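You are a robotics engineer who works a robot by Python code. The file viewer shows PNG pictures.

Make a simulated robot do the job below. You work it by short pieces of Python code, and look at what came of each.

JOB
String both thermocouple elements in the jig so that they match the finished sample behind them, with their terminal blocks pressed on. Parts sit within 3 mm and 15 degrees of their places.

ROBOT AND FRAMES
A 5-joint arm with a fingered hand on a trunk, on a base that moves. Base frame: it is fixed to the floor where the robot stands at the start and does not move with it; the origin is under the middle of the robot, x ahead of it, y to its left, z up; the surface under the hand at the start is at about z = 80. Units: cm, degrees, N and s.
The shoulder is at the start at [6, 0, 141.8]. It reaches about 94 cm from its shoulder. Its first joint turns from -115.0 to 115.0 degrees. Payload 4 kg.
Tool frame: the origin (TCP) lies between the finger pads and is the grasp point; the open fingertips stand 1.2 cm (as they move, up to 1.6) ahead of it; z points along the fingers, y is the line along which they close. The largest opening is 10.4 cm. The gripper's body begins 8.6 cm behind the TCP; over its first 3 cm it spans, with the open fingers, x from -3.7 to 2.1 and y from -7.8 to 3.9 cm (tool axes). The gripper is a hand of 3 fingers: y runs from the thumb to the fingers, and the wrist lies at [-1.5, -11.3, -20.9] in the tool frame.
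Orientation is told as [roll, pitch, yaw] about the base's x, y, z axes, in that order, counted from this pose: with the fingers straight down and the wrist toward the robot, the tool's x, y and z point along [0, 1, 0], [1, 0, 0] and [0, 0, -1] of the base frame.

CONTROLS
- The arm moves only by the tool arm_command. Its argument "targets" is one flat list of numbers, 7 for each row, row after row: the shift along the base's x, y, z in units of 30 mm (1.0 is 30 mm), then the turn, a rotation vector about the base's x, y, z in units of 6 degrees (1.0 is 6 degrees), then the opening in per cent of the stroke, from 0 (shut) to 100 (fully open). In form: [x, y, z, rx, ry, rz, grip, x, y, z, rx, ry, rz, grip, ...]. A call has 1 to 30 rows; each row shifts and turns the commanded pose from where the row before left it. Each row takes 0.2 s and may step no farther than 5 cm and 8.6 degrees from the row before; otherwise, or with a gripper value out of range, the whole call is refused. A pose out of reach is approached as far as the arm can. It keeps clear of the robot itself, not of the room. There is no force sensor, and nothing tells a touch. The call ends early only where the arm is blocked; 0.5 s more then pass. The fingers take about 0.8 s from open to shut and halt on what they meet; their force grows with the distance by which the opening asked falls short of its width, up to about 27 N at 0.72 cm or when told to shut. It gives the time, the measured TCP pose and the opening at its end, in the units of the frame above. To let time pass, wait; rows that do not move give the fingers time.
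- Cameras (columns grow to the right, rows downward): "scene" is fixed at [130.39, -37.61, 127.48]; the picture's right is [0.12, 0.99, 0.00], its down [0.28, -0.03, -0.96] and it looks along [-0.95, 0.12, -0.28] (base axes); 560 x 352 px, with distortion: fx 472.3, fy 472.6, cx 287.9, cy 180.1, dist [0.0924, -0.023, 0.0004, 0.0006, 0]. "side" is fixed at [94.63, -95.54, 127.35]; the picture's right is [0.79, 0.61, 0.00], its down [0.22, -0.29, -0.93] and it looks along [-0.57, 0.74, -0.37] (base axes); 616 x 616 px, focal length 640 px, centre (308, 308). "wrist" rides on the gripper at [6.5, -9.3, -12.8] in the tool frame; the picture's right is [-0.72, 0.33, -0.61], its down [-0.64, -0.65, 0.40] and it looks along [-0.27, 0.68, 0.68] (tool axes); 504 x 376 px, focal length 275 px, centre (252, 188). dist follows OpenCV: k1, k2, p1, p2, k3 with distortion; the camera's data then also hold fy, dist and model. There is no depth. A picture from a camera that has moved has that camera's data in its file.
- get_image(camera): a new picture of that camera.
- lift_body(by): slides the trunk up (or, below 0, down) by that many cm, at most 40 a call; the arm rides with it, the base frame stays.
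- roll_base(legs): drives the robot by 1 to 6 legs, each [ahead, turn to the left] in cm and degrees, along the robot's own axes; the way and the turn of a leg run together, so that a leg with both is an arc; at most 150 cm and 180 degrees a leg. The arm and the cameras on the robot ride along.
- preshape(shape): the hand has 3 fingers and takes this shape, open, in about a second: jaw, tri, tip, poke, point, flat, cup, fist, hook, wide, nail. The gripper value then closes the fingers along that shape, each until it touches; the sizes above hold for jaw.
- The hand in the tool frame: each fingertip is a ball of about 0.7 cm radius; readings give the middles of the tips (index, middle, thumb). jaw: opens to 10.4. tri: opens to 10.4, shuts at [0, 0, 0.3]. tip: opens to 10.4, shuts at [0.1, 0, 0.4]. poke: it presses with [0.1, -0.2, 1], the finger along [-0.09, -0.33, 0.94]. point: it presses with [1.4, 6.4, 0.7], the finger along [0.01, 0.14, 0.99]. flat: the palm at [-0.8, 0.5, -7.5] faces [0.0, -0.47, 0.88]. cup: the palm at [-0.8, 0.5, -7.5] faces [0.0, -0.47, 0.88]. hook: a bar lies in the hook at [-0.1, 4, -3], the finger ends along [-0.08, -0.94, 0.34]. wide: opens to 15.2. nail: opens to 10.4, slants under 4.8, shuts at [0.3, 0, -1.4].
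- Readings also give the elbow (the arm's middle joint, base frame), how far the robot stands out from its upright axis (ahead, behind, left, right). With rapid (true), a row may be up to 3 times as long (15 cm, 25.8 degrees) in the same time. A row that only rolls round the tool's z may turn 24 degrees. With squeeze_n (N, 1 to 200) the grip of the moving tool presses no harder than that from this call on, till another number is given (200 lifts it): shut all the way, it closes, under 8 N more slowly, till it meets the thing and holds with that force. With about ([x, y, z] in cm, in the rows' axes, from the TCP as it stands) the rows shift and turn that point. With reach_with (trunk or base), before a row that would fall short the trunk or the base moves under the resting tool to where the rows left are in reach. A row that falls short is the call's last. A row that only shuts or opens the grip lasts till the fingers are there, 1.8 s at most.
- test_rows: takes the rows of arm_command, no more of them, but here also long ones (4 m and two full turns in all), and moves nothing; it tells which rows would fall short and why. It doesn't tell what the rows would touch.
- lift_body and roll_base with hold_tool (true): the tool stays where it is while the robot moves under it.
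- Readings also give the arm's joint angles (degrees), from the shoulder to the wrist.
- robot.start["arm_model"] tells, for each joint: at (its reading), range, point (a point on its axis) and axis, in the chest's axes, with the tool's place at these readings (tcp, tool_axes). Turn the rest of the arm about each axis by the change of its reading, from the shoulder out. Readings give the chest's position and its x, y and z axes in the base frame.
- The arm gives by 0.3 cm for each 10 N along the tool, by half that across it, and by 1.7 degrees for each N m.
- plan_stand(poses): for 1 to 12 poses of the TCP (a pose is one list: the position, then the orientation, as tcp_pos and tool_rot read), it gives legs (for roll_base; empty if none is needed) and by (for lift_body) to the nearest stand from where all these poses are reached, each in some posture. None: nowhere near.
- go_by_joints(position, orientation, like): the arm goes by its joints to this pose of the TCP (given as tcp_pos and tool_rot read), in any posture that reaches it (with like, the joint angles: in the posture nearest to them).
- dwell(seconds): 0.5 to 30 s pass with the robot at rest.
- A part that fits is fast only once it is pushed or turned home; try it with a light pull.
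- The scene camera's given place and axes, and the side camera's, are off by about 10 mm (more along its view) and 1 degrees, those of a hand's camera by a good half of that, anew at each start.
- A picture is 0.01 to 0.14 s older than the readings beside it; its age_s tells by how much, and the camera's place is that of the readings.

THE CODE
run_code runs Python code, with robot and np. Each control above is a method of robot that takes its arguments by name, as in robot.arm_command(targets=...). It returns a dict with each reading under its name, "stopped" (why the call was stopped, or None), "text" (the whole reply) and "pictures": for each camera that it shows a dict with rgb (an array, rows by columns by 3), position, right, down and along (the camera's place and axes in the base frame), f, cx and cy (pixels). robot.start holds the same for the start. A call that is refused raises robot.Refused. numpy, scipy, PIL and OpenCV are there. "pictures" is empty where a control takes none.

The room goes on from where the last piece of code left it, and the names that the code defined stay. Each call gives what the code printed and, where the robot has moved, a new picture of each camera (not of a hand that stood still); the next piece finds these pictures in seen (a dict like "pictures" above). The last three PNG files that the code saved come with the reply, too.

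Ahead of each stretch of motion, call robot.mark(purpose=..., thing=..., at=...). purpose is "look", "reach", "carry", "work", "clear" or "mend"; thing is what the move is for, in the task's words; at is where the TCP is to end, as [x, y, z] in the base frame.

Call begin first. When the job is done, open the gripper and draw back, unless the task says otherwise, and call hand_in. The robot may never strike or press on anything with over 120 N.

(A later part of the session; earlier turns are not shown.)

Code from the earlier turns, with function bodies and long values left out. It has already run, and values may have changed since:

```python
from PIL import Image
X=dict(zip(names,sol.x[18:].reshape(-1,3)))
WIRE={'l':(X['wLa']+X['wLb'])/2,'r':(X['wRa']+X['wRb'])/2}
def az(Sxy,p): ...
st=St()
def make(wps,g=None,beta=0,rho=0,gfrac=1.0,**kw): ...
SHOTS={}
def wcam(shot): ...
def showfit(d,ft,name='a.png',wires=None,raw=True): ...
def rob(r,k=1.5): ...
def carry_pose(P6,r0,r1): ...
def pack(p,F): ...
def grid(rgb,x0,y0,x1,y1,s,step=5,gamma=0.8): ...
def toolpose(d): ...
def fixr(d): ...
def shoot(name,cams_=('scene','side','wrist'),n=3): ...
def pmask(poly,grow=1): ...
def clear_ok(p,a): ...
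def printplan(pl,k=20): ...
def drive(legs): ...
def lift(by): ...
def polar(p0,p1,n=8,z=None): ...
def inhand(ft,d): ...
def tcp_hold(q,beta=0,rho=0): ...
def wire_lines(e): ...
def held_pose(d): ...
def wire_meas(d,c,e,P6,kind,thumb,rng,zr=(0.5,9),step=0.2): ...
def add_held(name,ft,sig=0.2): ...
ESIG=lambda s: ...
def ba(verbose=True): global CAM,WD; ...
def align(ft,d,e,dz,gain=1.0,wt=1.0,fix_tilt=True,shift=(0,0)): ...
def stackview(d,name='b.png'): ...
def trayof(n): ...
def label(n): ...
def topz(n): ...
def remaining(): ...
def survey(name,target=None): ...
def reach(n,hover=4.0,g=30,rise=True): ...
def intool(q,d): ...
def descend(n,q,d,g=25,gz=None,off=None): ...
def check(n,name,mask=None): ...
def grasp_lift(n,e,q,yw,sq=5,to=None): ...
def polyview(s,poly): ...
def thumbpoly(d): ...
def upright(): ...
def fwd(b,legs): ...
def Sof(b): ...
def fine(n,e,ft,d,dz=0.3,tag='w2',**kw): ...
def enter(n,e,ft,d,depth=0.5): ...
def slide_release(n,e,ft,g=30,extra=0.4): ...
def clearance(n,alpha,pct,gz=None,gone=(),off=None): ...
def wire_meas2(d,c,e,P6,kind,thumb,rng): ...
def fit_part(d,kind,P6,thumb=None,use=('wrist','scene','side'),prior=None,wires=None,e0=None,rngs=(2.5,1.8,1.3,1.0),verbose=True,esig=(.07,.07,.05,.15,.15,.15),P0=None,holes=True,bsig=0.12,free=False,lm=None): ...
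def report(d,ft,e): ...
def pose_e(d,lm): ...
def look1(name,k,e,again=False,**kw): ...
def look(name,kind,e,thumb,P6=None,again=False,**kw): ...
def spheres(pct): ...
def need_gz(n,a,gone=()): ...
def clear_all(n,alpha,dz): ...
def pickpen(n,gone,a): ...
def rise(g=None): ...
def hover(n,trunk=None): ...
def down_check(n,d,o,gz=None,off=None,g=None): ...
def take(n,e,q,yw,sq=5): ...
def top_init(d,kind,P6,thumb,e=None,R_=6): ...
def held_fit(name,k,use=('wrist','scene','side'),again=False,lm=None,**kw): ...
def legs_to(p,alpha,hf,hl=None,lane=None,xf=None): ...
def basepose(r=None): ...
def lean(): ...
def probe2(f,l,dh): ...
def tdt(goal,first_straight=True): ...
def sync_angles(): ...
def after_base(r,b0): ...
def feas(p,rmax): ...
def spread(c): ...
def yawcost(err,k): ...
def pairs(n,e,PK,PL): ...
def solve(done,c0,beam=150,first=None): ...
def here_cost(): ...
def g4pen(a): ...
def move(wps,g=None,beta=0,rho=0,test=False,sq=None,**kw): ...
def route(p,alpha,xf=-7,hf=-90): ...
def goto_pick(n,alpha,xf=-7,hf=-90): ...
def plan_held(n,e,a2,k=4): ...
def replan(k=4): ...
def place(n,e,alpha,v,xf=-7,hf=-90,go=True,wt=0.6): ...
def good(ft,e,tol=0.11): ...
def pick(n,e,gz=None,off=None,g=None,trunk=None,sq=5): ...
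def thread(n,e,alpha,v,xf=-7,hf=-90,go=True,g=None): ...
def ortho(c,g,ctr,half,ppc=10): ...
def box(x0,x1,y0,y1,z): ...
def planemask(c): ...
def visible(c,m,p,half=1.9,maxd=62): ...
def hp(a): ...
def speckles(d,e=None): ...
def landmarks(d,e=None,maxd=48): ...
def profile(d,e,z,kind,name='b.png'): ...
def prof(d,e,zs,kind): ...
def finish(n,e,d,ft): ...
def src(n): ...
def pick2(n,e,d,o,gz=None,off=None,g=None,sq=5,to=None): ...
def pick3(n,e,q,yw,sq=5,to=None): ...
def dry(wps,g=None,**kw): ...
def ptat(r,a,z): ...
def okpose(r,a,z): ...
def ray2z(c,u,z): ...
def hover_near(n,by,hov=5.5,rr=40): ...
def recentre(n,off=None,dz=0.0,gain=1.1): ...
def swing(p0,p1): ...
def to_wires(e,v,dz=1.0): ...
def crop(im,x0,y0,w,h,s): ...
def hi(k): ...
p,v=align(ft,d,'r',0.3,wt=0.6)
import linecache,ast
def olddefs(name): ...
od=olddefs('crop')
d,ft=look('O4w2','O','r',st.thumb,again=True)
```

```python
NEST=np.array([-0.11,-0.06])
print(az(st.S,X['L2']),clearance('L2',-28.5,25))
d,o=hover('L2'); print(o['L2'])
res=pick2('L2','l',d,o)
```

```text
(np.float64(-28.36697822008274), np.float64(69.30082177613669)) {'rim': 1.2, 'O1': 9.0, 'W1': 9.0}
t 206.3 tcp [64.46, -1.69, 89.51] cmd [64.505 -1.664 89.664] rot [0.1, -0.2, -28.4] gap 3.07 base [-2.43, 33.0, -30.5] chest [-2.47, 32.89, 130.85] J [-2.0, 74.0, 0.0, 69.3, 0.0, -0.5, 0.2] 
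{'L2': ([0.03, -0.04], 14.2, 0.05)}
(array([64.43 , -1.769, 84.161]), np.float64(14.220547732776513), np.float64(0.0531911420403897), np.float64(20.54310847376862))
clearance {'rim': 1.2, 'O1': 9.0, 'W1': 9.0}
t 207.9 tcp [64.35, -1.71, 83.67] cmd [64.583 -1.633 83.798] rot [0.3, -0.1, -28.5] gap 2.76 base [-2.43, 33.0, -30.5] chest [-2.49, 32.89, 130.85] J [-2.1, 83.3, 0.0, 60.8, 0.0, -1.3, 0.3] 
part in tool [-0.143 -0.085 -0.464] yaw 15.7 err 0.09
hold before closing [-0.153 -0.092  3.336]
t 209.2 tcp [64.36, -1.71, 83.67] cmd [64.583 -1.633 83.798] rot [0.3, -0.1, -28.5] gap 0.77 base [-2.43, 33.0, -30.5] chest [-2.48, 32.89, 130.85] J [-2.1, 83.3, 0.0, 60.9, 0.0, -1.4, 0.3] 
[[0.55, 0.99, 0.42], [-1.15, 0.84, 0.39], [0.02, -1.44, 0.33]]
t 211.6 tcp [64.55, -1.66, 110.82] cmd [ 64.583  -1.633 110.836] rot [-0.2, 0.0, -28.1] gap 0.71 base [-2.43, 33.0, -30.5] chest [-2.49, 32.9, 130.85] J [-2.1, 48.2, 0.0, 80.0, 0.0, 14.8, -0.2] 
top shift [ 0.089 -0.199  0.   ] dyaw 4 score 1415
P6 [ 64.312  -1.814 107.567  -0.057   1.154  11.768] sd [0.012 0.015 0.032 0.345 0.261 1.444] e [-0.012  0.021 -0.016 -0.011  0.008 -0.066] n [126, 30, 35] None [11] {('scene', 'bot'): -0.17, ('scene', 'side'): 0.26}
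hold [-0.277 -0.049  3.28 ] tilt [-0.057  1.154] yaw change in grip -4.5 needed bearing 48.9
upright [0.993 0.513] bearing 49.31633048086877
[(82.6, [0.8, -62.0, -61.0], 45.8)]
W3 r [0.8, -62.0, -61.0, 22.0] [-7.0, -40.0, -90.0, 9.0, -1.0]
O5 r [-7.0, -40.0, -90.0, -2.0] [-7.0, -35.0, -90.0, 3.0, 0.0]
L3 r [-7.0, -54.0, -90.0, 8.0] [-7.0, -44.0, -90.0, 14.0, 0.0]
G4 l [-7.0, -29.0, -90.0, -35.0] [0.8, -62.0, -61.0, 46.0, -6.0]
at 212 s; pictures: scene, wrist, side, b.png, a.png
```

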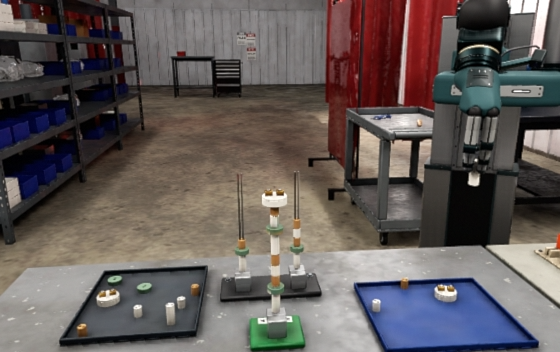

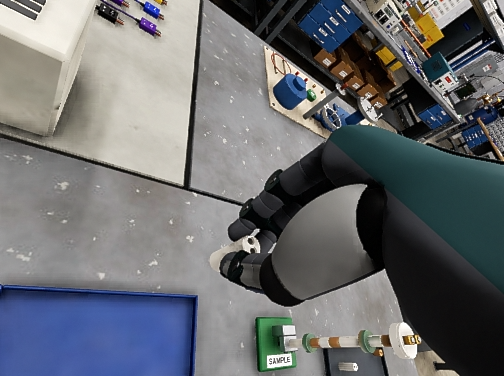

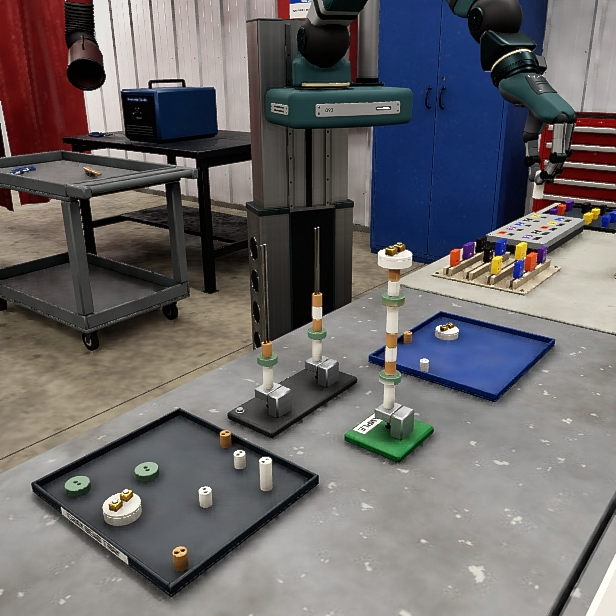

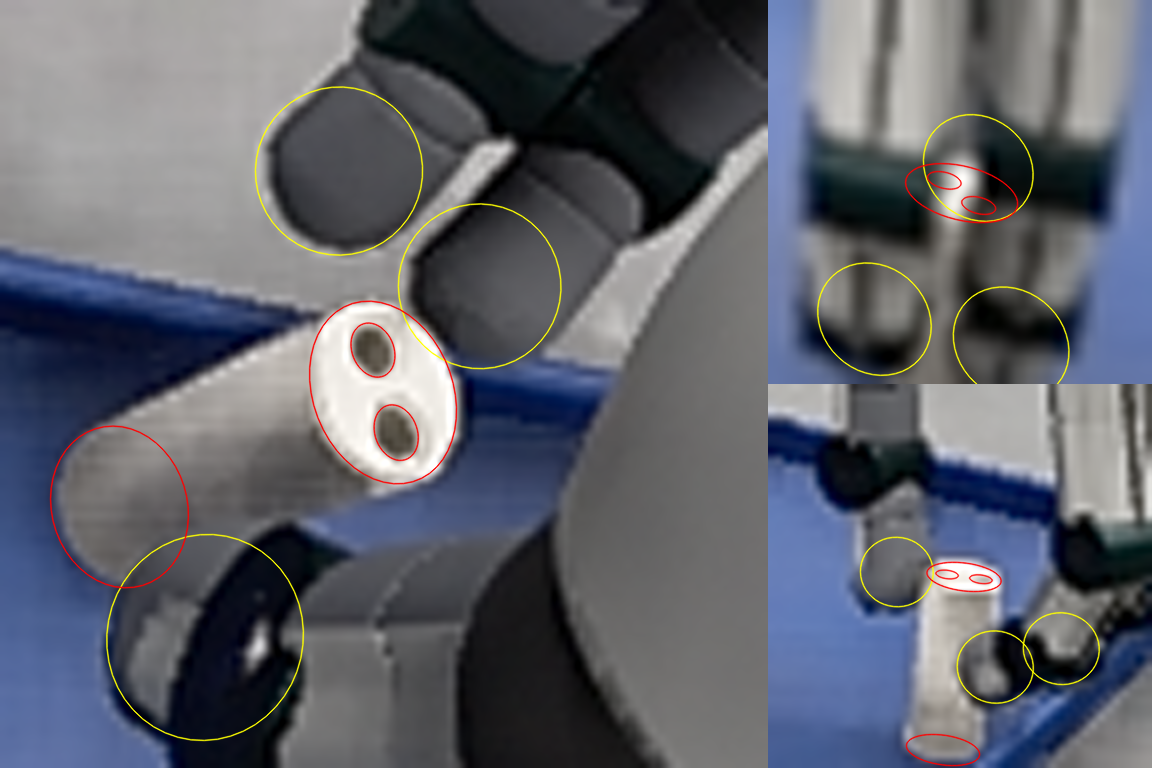

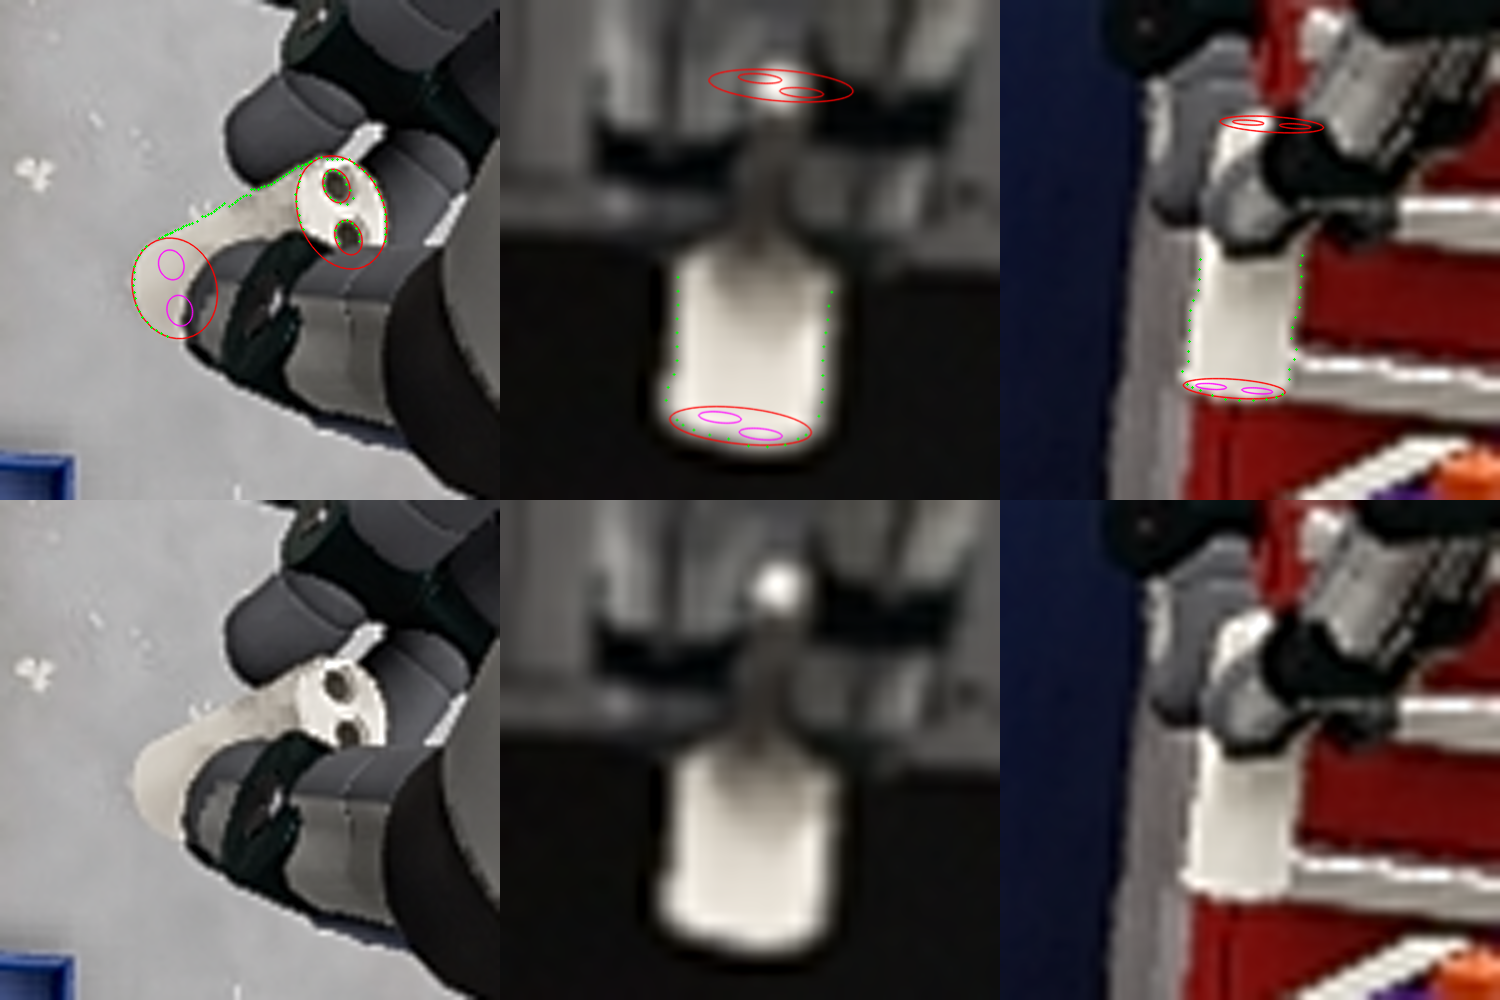

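```python
c=wcam(SHOTS['O4w'])
for u,z in [((390,315),0),((385,302),0),((330,285),0),((250,355),0),((230,65),80),((260,55),80),((345,75),80),((300,140),45),((395,140),80)]: print(u,ray2z(c,u,z).round(0))
L=route(WIRE['l'],46,0.8,-61); print(L)
Image.fromarray(crop(SHOTS['O4w']['wrist']['rgb'],180,0,504,376,3,None,0.6)).save('a.png')
```

```text
(390, 315) [ -75. -216.    0.]
(385, 302) [ -66. -220.    0.]
(330, 285) [ -22. -173.   -0.]
(250, 355) [-12. -96.   0.]
(230, 65) [ 82. -87.  80.]
(260, 55) [  87. -105.   80.]
(345, 75) [  80. -168.   80.]
(300, 140) [  66. -160.   45.]
(395, 140) [  40. -179.   80.]
legs [[-9.5, -59.7], [72.4, 0.0], [31.5, 29.0]] end [  0.832 -61.812 -60.978] bearing 45.7 r 56.5 j1 -106.7
[[-9.5, -59.7], [72.4, 0.0], [31.5, 29.0]]
at 212 s; pictures: a.png
```

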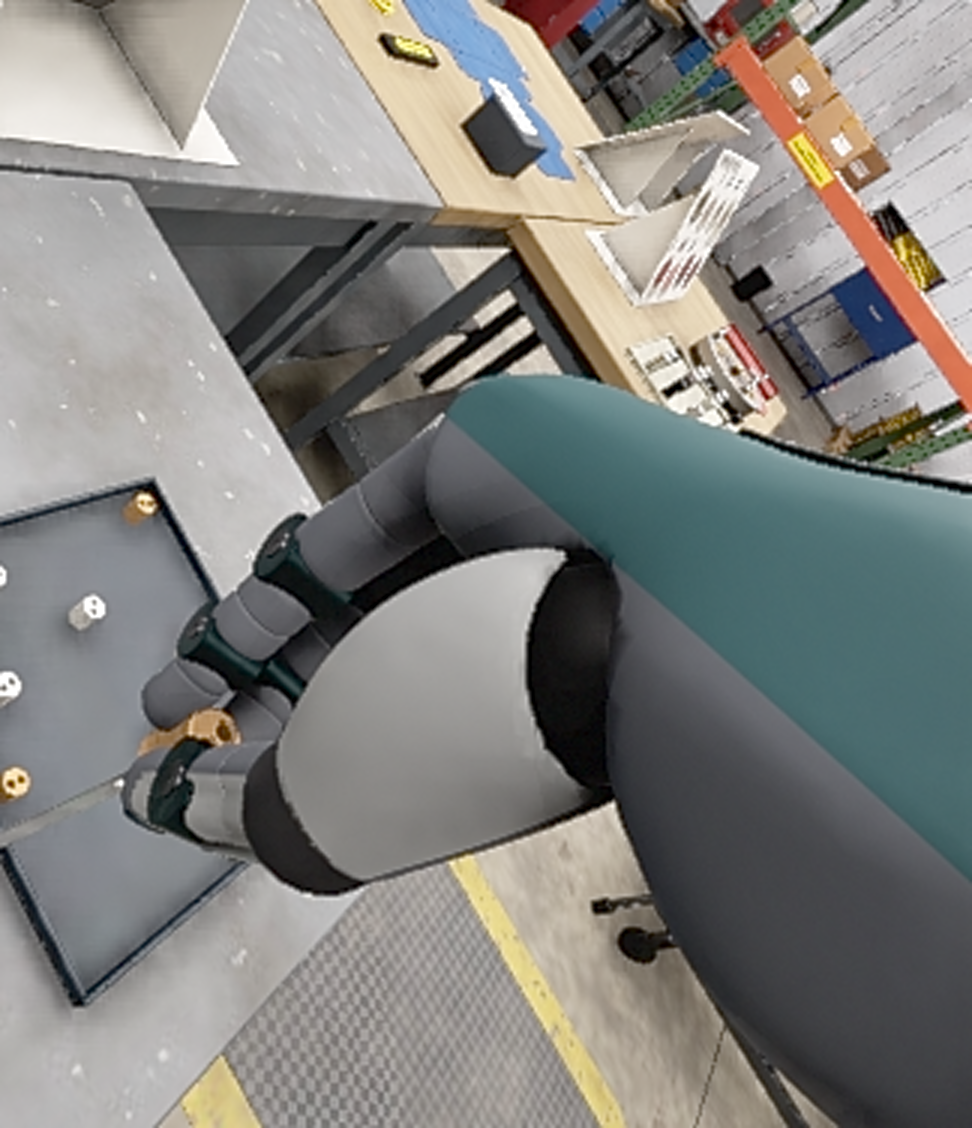

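```python
pl=thread('L2','l',46,np.array([0.8,0.0]),xf=0.8,hf=-61)
```

```text
legs [[-9.5, -59.7], [72.4, 0.0], [31.5, 29.0]] end [  0.832 -61.812 -60.978] bearing 45.7 r 56.5 j1 -106.7
t 220.5 tcp [41.55, -125.89, 110.74] cmd [  41.55 -125.89  110.74] rot [0.1, 0.1, -58.8] gap 0.53 base [1.36, -62.19, -61.0] chest [1.22, -62.23, 130.96] J [-2.1, 48.3, 0.0, 79.9, 0.0, 14.9, 0.2] 
base [  1.194 -62.23  -60.667] lean [0.011 0.   ]
beta,rho [-0.1    0.195] rest [ 0.009 -0.014  0.012]
Traceback (most recent call last):
  File "code65", line 3, in thread
    ok,d,ft=place(n,e,alpha,v,xf,hf,go); st.cur=(d,ft)
            ~~~~~^^^^^^^^^^^^^^^^^^^^^^
  File "code63", line 5, in place
    to_wires(e,v,1.1); d,ft=look1(n+'w',n[0],e)
    ~~~~~~~~^^^^^^^^^
  File "code85", line 13, in to_wires
    r=move(swing(st.p,np.r_[p[:2],zz])+[p],beta=v[0],rho=v[1],step=4.2,blend=2.0)
  File "code62", line 7, in move
    if not t_.startswith('every row'): raise RuntimeError('dry run: '+t_)
                                       ^^^^^^^^^^^^^^^^^^^^^^^^^^^^^^^^^^
RuntimeError: dry run: would fall short: row 25, 26, 27 (row 25: the arm would meet the robot's body; short by 2.2 cm and 2.0 degrees; the last pose is in reach with the trunk moved by 10.0 cm; with reach_with the robot looks for a place from which the rows are in reach)
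fingertips at the last pose, as now bent (base frame): [[42.1, -24.2, 108.7], [43.2, -25.5, 108.8], [40.9, -26.1, 108.8]]
at 221 s; pictures: scene, wrist, side
```

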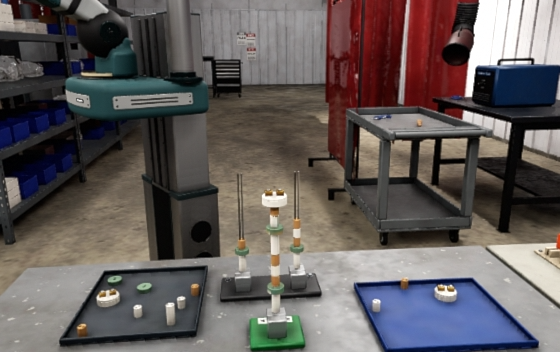

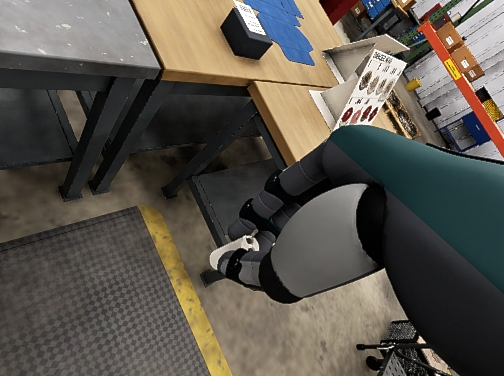

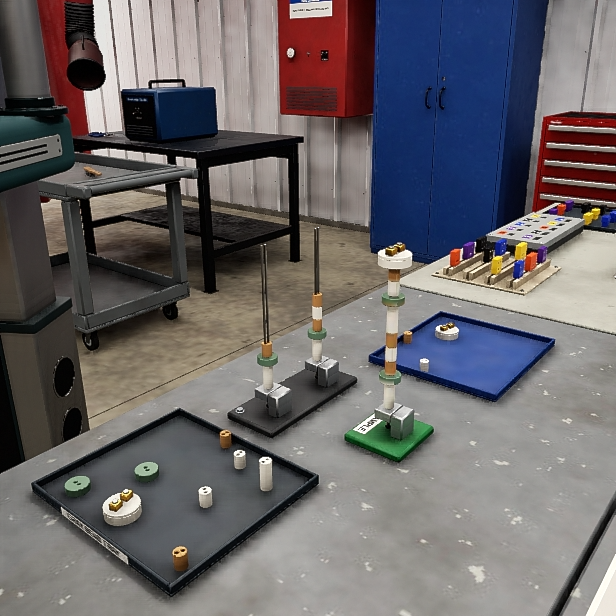

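```python
print(st.r['stands out'], az(st.S,WIRE['l']))
h=basepose()[2]
def lim(r,z):
    lo,hi=80,115
    for i in range(6):
        m=(lo+hi)/2
        rows,_,_=make([ptat(r,h+30,z),ptat(r,h+60,z),ptat(r,h+80,z),ptat(r,h+m,z)],0,0,0,step=12,blend=0.1)
        t=robot.test_rows(targets=[float(v) for v in rows.ravel()])['text']
        if t.startswith('every'): lo=m
        else: hi=m; why=t[:200]
    return round(lo,1),why
for r,z in [(56.5,110),(56.5,104),(56.5,99),(49,107)]: print(r,z,lim(r,z))
```

```text
[80.1, 28.6, 32.6, 32.6] (np.float64(46.32355473594824), np.float64(56.544297604679606))
56.5 110 (105.2, "would fall short: row 11 (row 11: the arm would meet the robot's body; short by 0.8 cm and 1.0 degrees; the last pose is in reach with the trunk moved by 10.0 cm; with reach_with the robot looks for a")
56.5 104 (105.2, "would fall short: row 11 (row 11: the arm would meet the robot's body; short by 0.8 cm and 1.0 degrees; the last pose is in reach with the trunk moved by 5.0 cm; with reach_with the robot looks for a ")
56.5 99 (108.4, "would fall short: row 12 (row 12: the arm would meet the robot's body; short by 0.4 cm and 0.0 degrees; the last pose is in reach with the trunk moved by 5.0 cm; with reach_with the robot looks for a ")
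49 107 (105.2, "would fall short: row 11 (row 11: the arm would meet the robot's body; short by 0.5 cm and 1.0 degrees; the last pose is in reach with the trunk moved by -10.0 cm; with reach_with the robot looks for ")
at 221 s; pictures: scene, wrist, side
```

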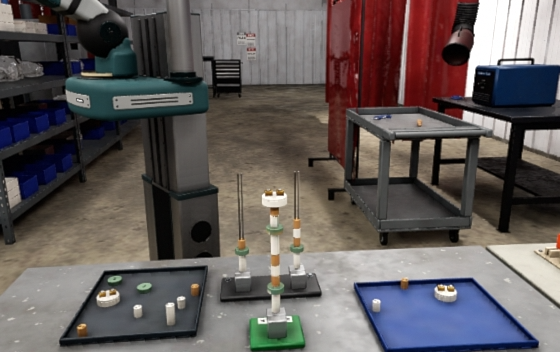

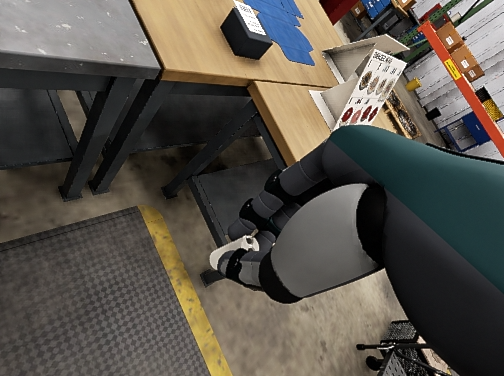

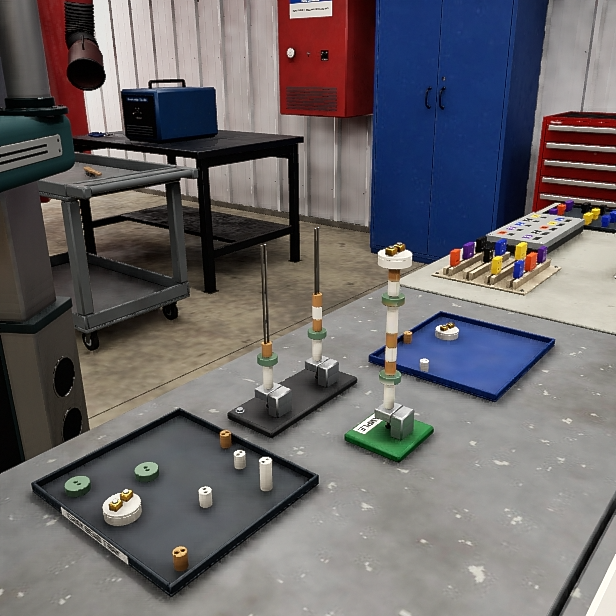

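```python
drive([[0,10]])
pl=thread('L2','l',46,np.array([0.8,0.0]),go=False)
```

```text
t 221.9 tcp [51.96, -117.8, 110.65] cmd [  51.96 -117.8   110.65] rot [0.1, 0.2, -48.7] gap 0.66 base [1.33, -62.07, -50.7] chest [1.25, -62.23, 130.96] J [-2.0, 48.2, 0.0, 80.0, 0.0, 14.8, 0.2] 
base [  1.224 -62.256 -50.751] lean [0.011 0.011]
beta,rho [-0.2    0.143] rest [-0.009  0.011 -0.01 ]
t 227.3 tcp [41.91, -25.33, 109.21] cmd [ 41.91  -25.352 109.076] rot [0.2, -0.9, 46.7] gap 0.67 base [1.33, -62.07, -50.8] chest [1.23, -62.23, 130.96] J [-97.6, 32.1, 0.0, 114.8, 0.0, -4.8, 0.2] 
bearing (np.float64(46.85476826125979), np.float64(55.52625620103003))
P6 [ 42.028 -25.57  105.931  -0.6    -1.702  85.745] sd [0.013 0.01  0.033 0.206 0.342 1.628] e [ 0.011  0.028  0.017 -0.076 -0.058  0.009] n [118, 27, 38] 148 ['O1', 'W1', 11] {}
offset [-0.081 -0.027  1.236] tilt [-0.6   -1.702] yaw err -3.0 hold [-0.305  0.013  3.232] was [-0.277 -0.049  3.28 ]
cmd [ 42.02  -25.305 108.142] beta,rho [0.202 0.206] expect [ 42.109 -25.544 104.996  -0.957  -1.198  85.527]
t 228.1 tcp [41.96, -25.38, 108.29] cmd [ 42.02  -25.305 108.142] rot [0.2, -0.2, 46.7] gap 0.67 base [1.33, -62.07, -50.8] chest [1.24, -62.24, 130.96] J [-97.5, 33.5, 0.0, 114.0, 0.0, -4.7, 0.2] 
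P6 [ 42.175 -25.565 105.099  -1.535  -1.388  86.319] sd [0.013 0.011 0.033 0.224 0.323 1.586] e [ 0.064 -0.019 -0.039 -0.056 -0.054 -0.045] n [118, 28, 39] 144 ['O1', 'W1', 11] {('scene', 'bot'): -0.18}
offset [ 0.065 -0.021  0.403] tilt [-1.535 -1.388] yaw err -2.4 hold [-0.334  0.02   3.243] was [-0.305  0.013  3.232]
cmd [ 41.955 -25.284 107.909] beta,rho [0.202 0.206] expect [ 42.109 -25.544 104.866  -1.533  -1.39   86.383]
t 229.5 tcp [41.96, -25.28, 107.47] cmd [ 41.955 -25.284 107.239] rot [0.3, -0.2, 46.7] gap 0.66 base [1.33, -62.07, -50.8] chest [1.24, -62.24, 130.96] J [-97.6, 34.6, 0.0, 114.0, 0.0, -5.9, 0.3] 
P6 [ 42.101 -25.584 104.232  -2.039  -2.699  88.512] sd [0.014 0.011 0.033 0.227 0.34  1.489] e [-0.02  -0.008  0.033 -0.037 -0.097  0.059] n [116, 27, 36] 124 ['O1', 'W1', 11] {}
offset [-0.008 -0.04  -0.464] tilt [-2.039 -2.699] yaw err -0.2 hold [-0.395  0.031  3.219] was [-0.334  0.02   3.243]
ENTERED
t 231.2 tcp [41.87, -25.35, 103.66] cmd [ 41.96  -25.26  103.503] rot [0.3, -0.2, 46.7] gap 0.66 base [1.33, -62.07, -50.8] chest [1.25, -62.24, 130.96] J [-97.6, 40.0, 0.0, 113.1, 0.0, -10.4, 0.3] 
t 232.4 tcp [41.84, -25.32, 103.68] cmd [ 41.96  -25.26  103.503] rot [0.3, -0.2, 46.7] gap 3.07 base [1.33, -62.07, -50.8] chest [1.24, -62.23, 130.96] J [-97.6, 40.0, 0.0, 113.2, 0.0, -10.4, 0.3] 
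[[0.56, 2.25, 0.26], [-1.1, 2.28, 0.42], [-0.03, -2.34, 0.33]]
{'l': 98.75000000000001, 'r': 91.15}
70.5
W3 r [0.8, -62.0, -61.0, 22.0] [-7.0, -40.0, -90.0, 9.0, -1.0]
O5 r [-7.0, -40.0, -90.0, -2.0] [-7.0, -35.0, -90.0, 3.0, 0.0]
L3 r [-7.0, -54.0, -90.0, 8.0] [-7.0, -44.0, -90.0, 14.0, 0.0]
G4 l [-7.0, -29.0, -90.0, -35.0] [0.8, -62.0, -61.0, 46.0, -6.0]
at 232 s; pictures: scene, wrist, side, c.png, a.png, b.png
```

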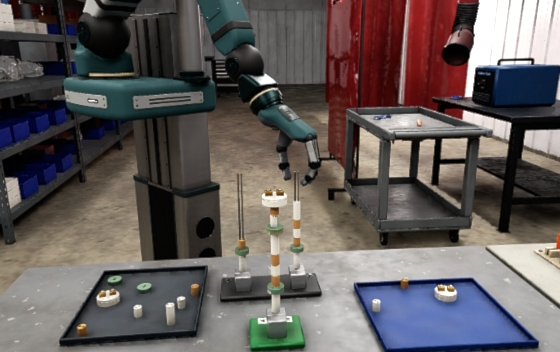

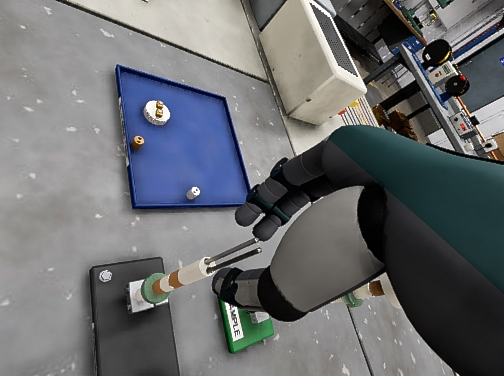

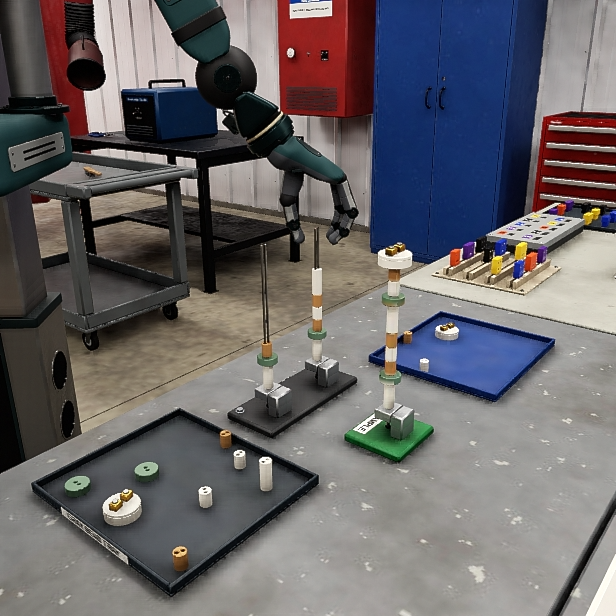

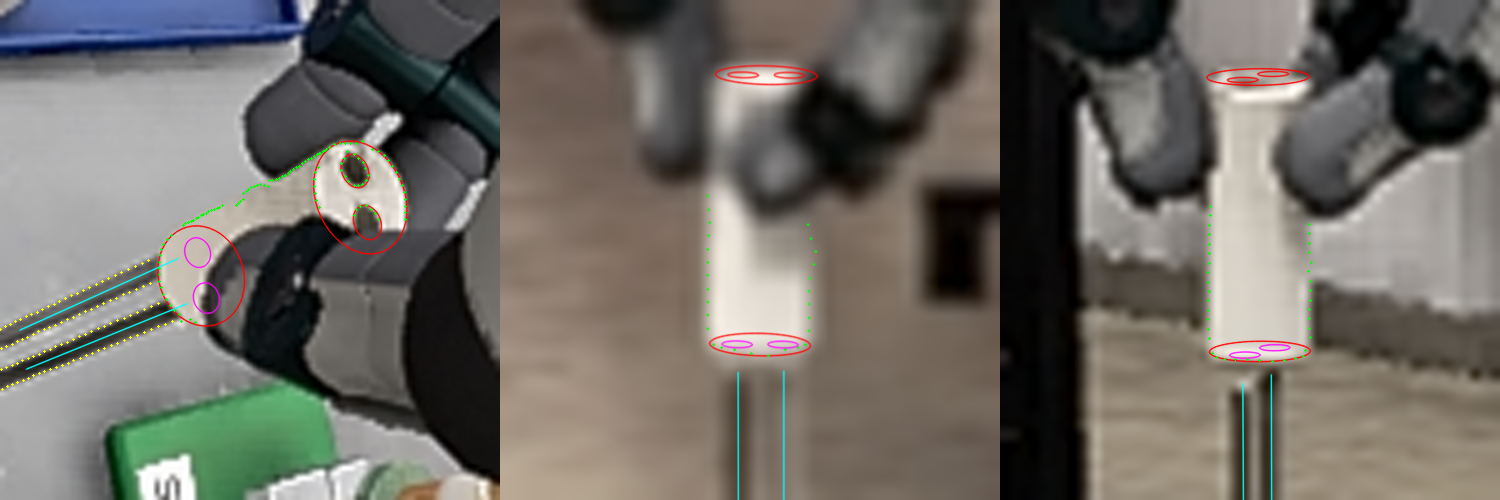

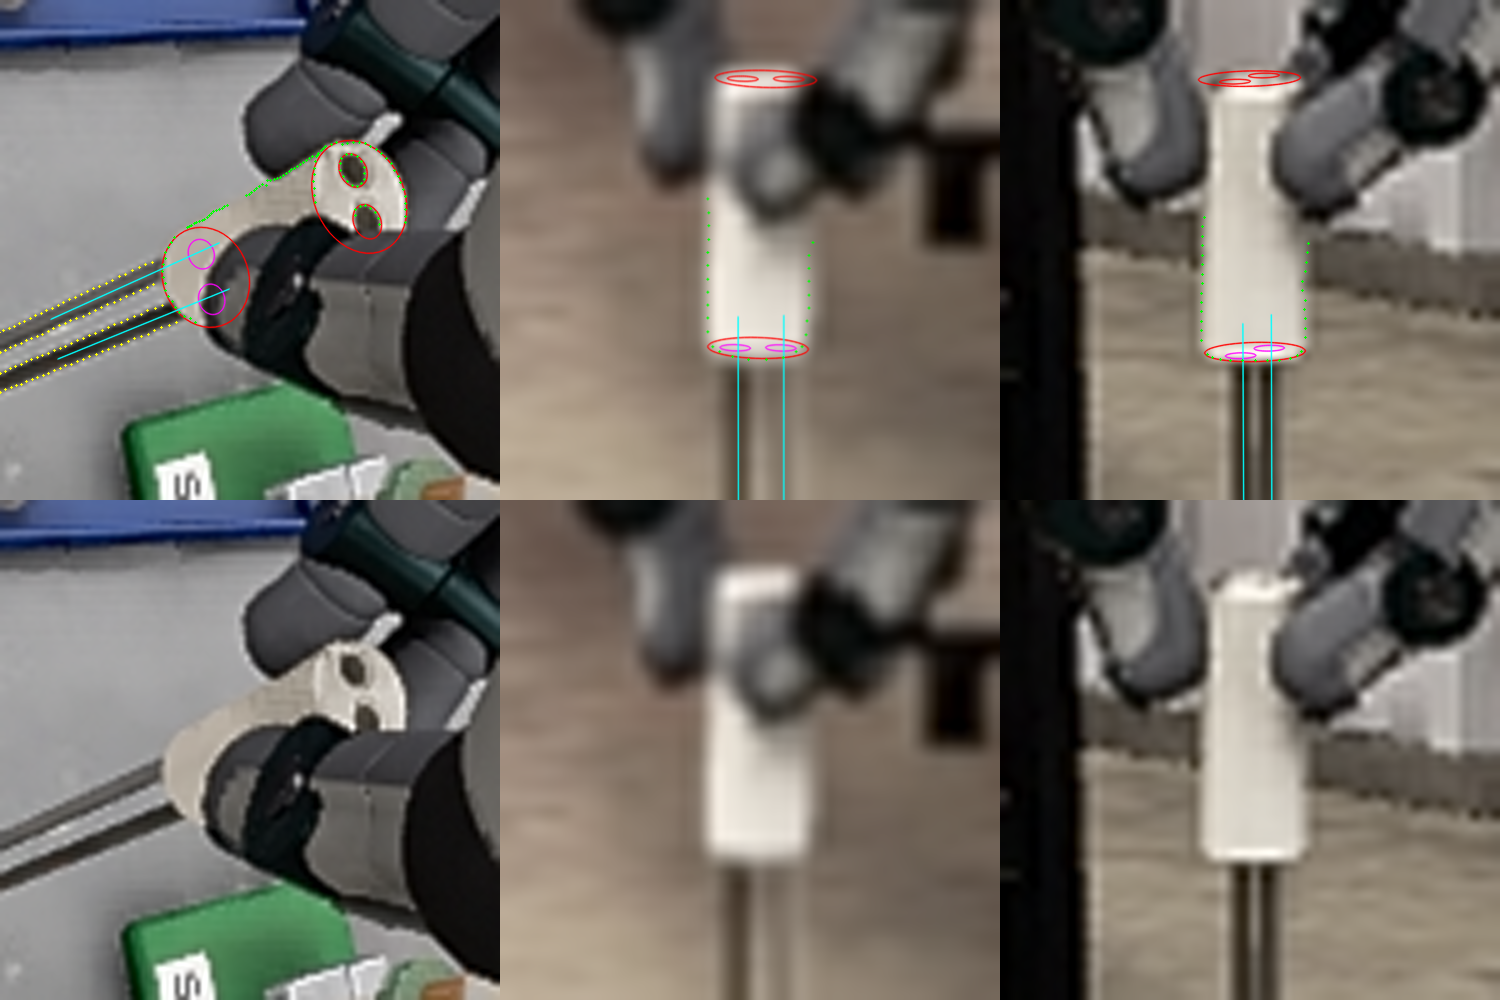

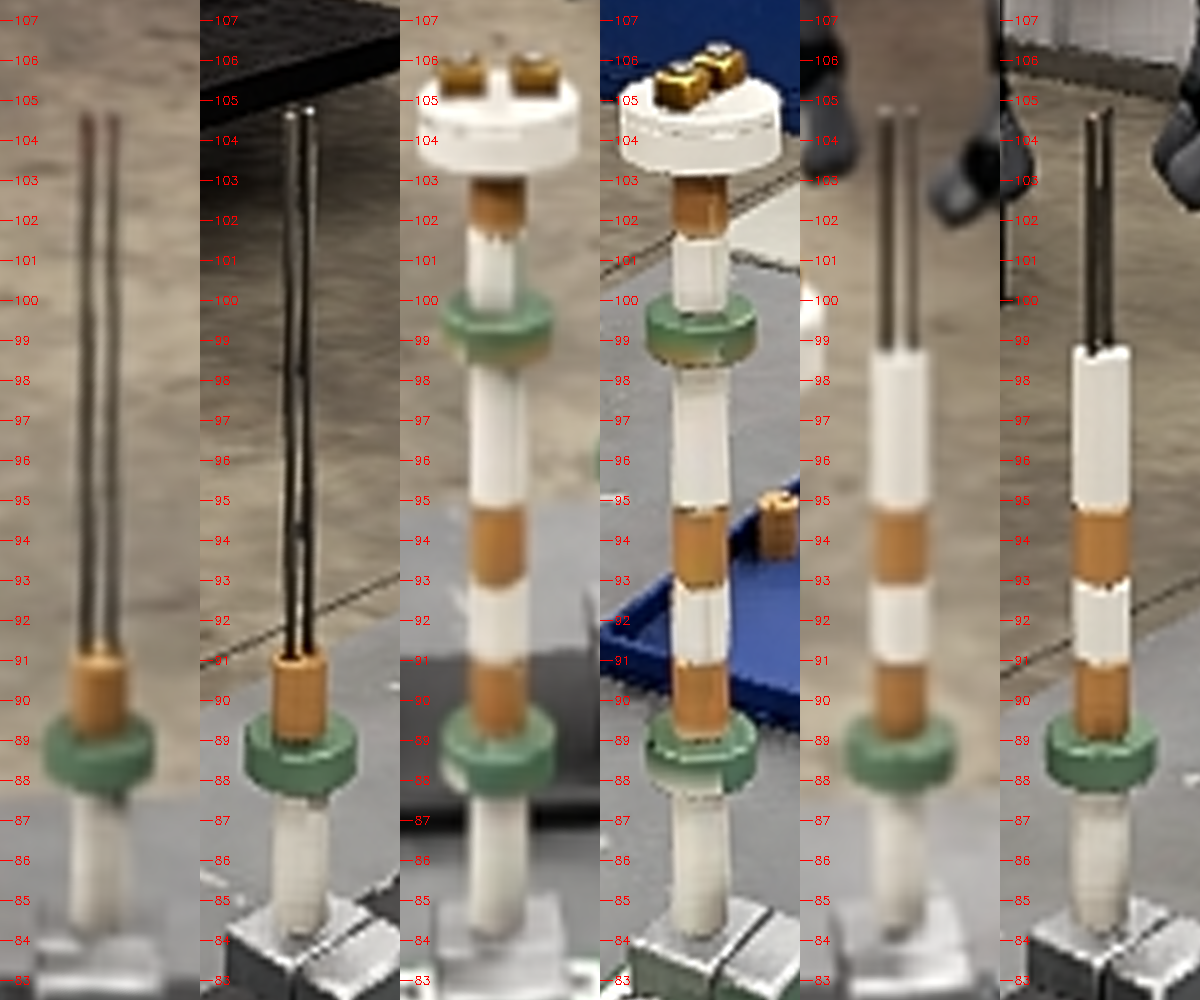

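```python
a_=az(st.S,X['W3'])[0]; print(a_,clearance('W3',a_,21),clearance('W3',a_,27,gz=2))
d,o=hover('W3'); print(o['W3'])
```

```text
21.85454351361723 {'L3': 0.49, 'rim': 0.95, 'O5': 2.35} {'L3': 0.9, 'rim': 2.42, 'O5': 2.88}
t 235.9 tcp [47.26, -48.36, 87.91] cmd [ 47.422 -48.146  87.764] rot [0.0, 0.0, 22.0] gap 2.69 base [1.33, -62.07, -50.8] chest [1.24, -62.25, 130.96] J [-72.6, 60.6, 0.0, 120.1, 0.0, -37.7, -0.2] 
{'O5': ([0.02, -0.02], 83.6, 0.05), 'O6': ([0.03, -0.01], 68.8, 0.12), 'W3': ([0.01, -0.01], 100.9, 0.07), 'W4': ([0.01, -0.01], 144.8, 0.08)}
(array([ 47.414, -48.279,  82.258]), np.float64(100.92351946140141), np.float64(0.0682255626914386), np.float64(20.925410775863035))
at 236 s; pictures: scene, wrist, side
```

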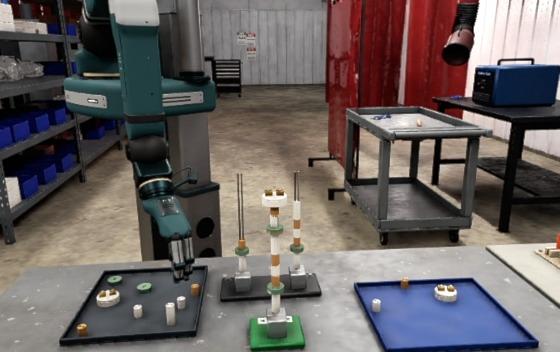

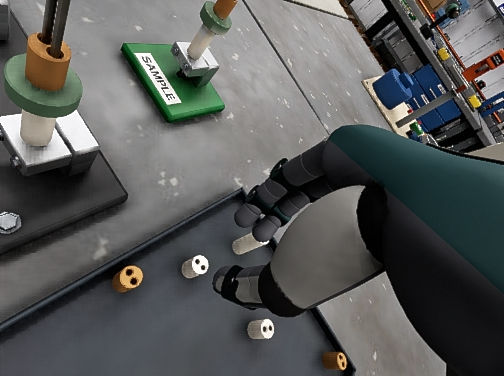

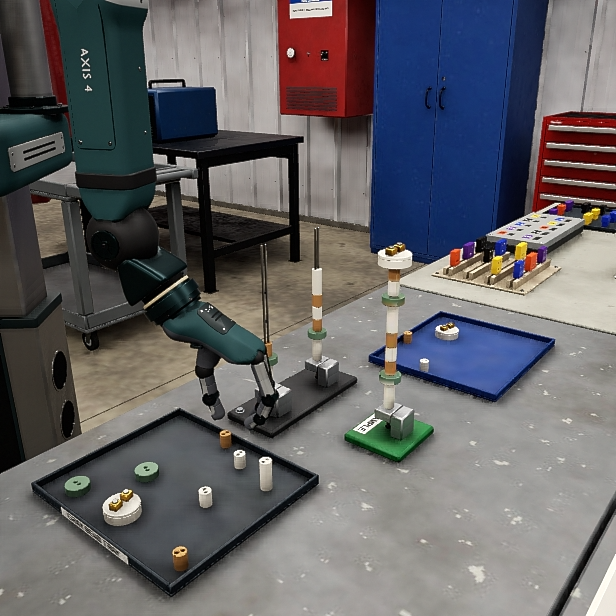

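```python
def pickall(n,e,d,o,gz=None,off=None,g=None,sq=5,to=None):
    ok,d,q,yw=down_check(n,d,o,gz=gz,off=off,g=g); st.last=(d,q,yw)
    t=intool(q,d)[:2]-(NEST if off is None else off)
    if not ok or t[0]<-0.09:
        if np.abs(t).max()>0.35: print('OFF CENTRE'); return None
        if not recentre(n,off): print('OFF CENTRE'); return None
    return pick3(n,e,st.last[1],st.last[2],sq,to)
res=pickall('W3','r',d,o)
```

```text
clearance {'L3': 0.5, 'rim': 0.95, 'O5': 2.35}
t 237.5 tcp [47.5, -48.17, 82.25] cmd [ 47.611 -48.015  82.01 ] rot [0.1, 0.0, 22.0] gap 2.19 base [1.33, -62.07, -50.8] chest [1.24, -62.24, 130.96] J [-72.7, 70.5, 0.0, 112.7, 0.0, -40.2, -0.1] 
part in tool [-0.197 -0.112 -0.027] yaw 100.8 err 0.08
hold before closing [-0.193 -0.113  1.873]
t 238.6 tcp [47.52, -48.16, 82.23] cmd [ 47.611 -48.015  82.01 ] rot [0.1, -0.1, 22.0] gap 0.71 base [1.33, -62.07, -50.8] chest [1.25, -62.24, 130.96] J [-72.7, 70.5, 0.0, 112.6, 0.0, -40.2, -0.1] 
[[0.57, 1.05, 0.37], [-1.1, 1.0, 0.36], [0.05, -1.16, 0.3]]
t 241.0 tcp [47.48, -48.15, 109.6] cmd [ 47.611 -48.015 109.373] rot [0.0, -0.1, 22.0] gap 0.76 base [1.33, -62.07, -50.8] chest [1.23, -62.24, 130.96] J [-72.6, 22.2, 0.0, 132.3, 0.0, -11.6, -0.1] 
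top shift [ 0.481 -0.007  0.   ] dyaw 8 score 1383
P6 [ 47.504 -48.447 107.93   -1.844   2.422 101.525] sd [0.038 0.033 0.028 0.462 0.855 1.503] e [ 0.015  0.035 -0.015 -0.02  -0.17  -0.069] n [92, 9, 23] None ['W1', 'L3', 'O5', 'O6', 'W4', 0] {}
hold [-0.315  0.044  1.645] tilt [-1.844  2.422] yaw change in grip 0.6 needed bearing 9.3
upright [3.078 0.877] bearing 9.923941407393045
[(70.6, [-7.0, -40.0, -90.0], 9.2), (73.7, [-7.0, -40.0, -75.0], 9.2), (74.5, [-7.0, -41.0, -60.0], 10.0), (75.6, [-7.0, -42.0, -40.0], 9.9)]
O5 r [-7.0, -40.0, -90.0, -2.0] [-7.0, -35.0, -90.0, 3.0, 0.0]
L3 r [-7.0, -54.0, -90.0, 8.0] [-7.0, -44.0, -90.0, 14.0, 0.0]
G4 l [-7.0, -29.0, -90.0, -35.0] [0.8, -62.0, -61.0, 46.0, -6.0]
G3 r [0.8, -62.0, -61.0, 15.0] [-7.0, 29.0, -60.0, -54.0, 6.0]
at 241 s; pictures: scene, wrist, side, b.png, a.png
```

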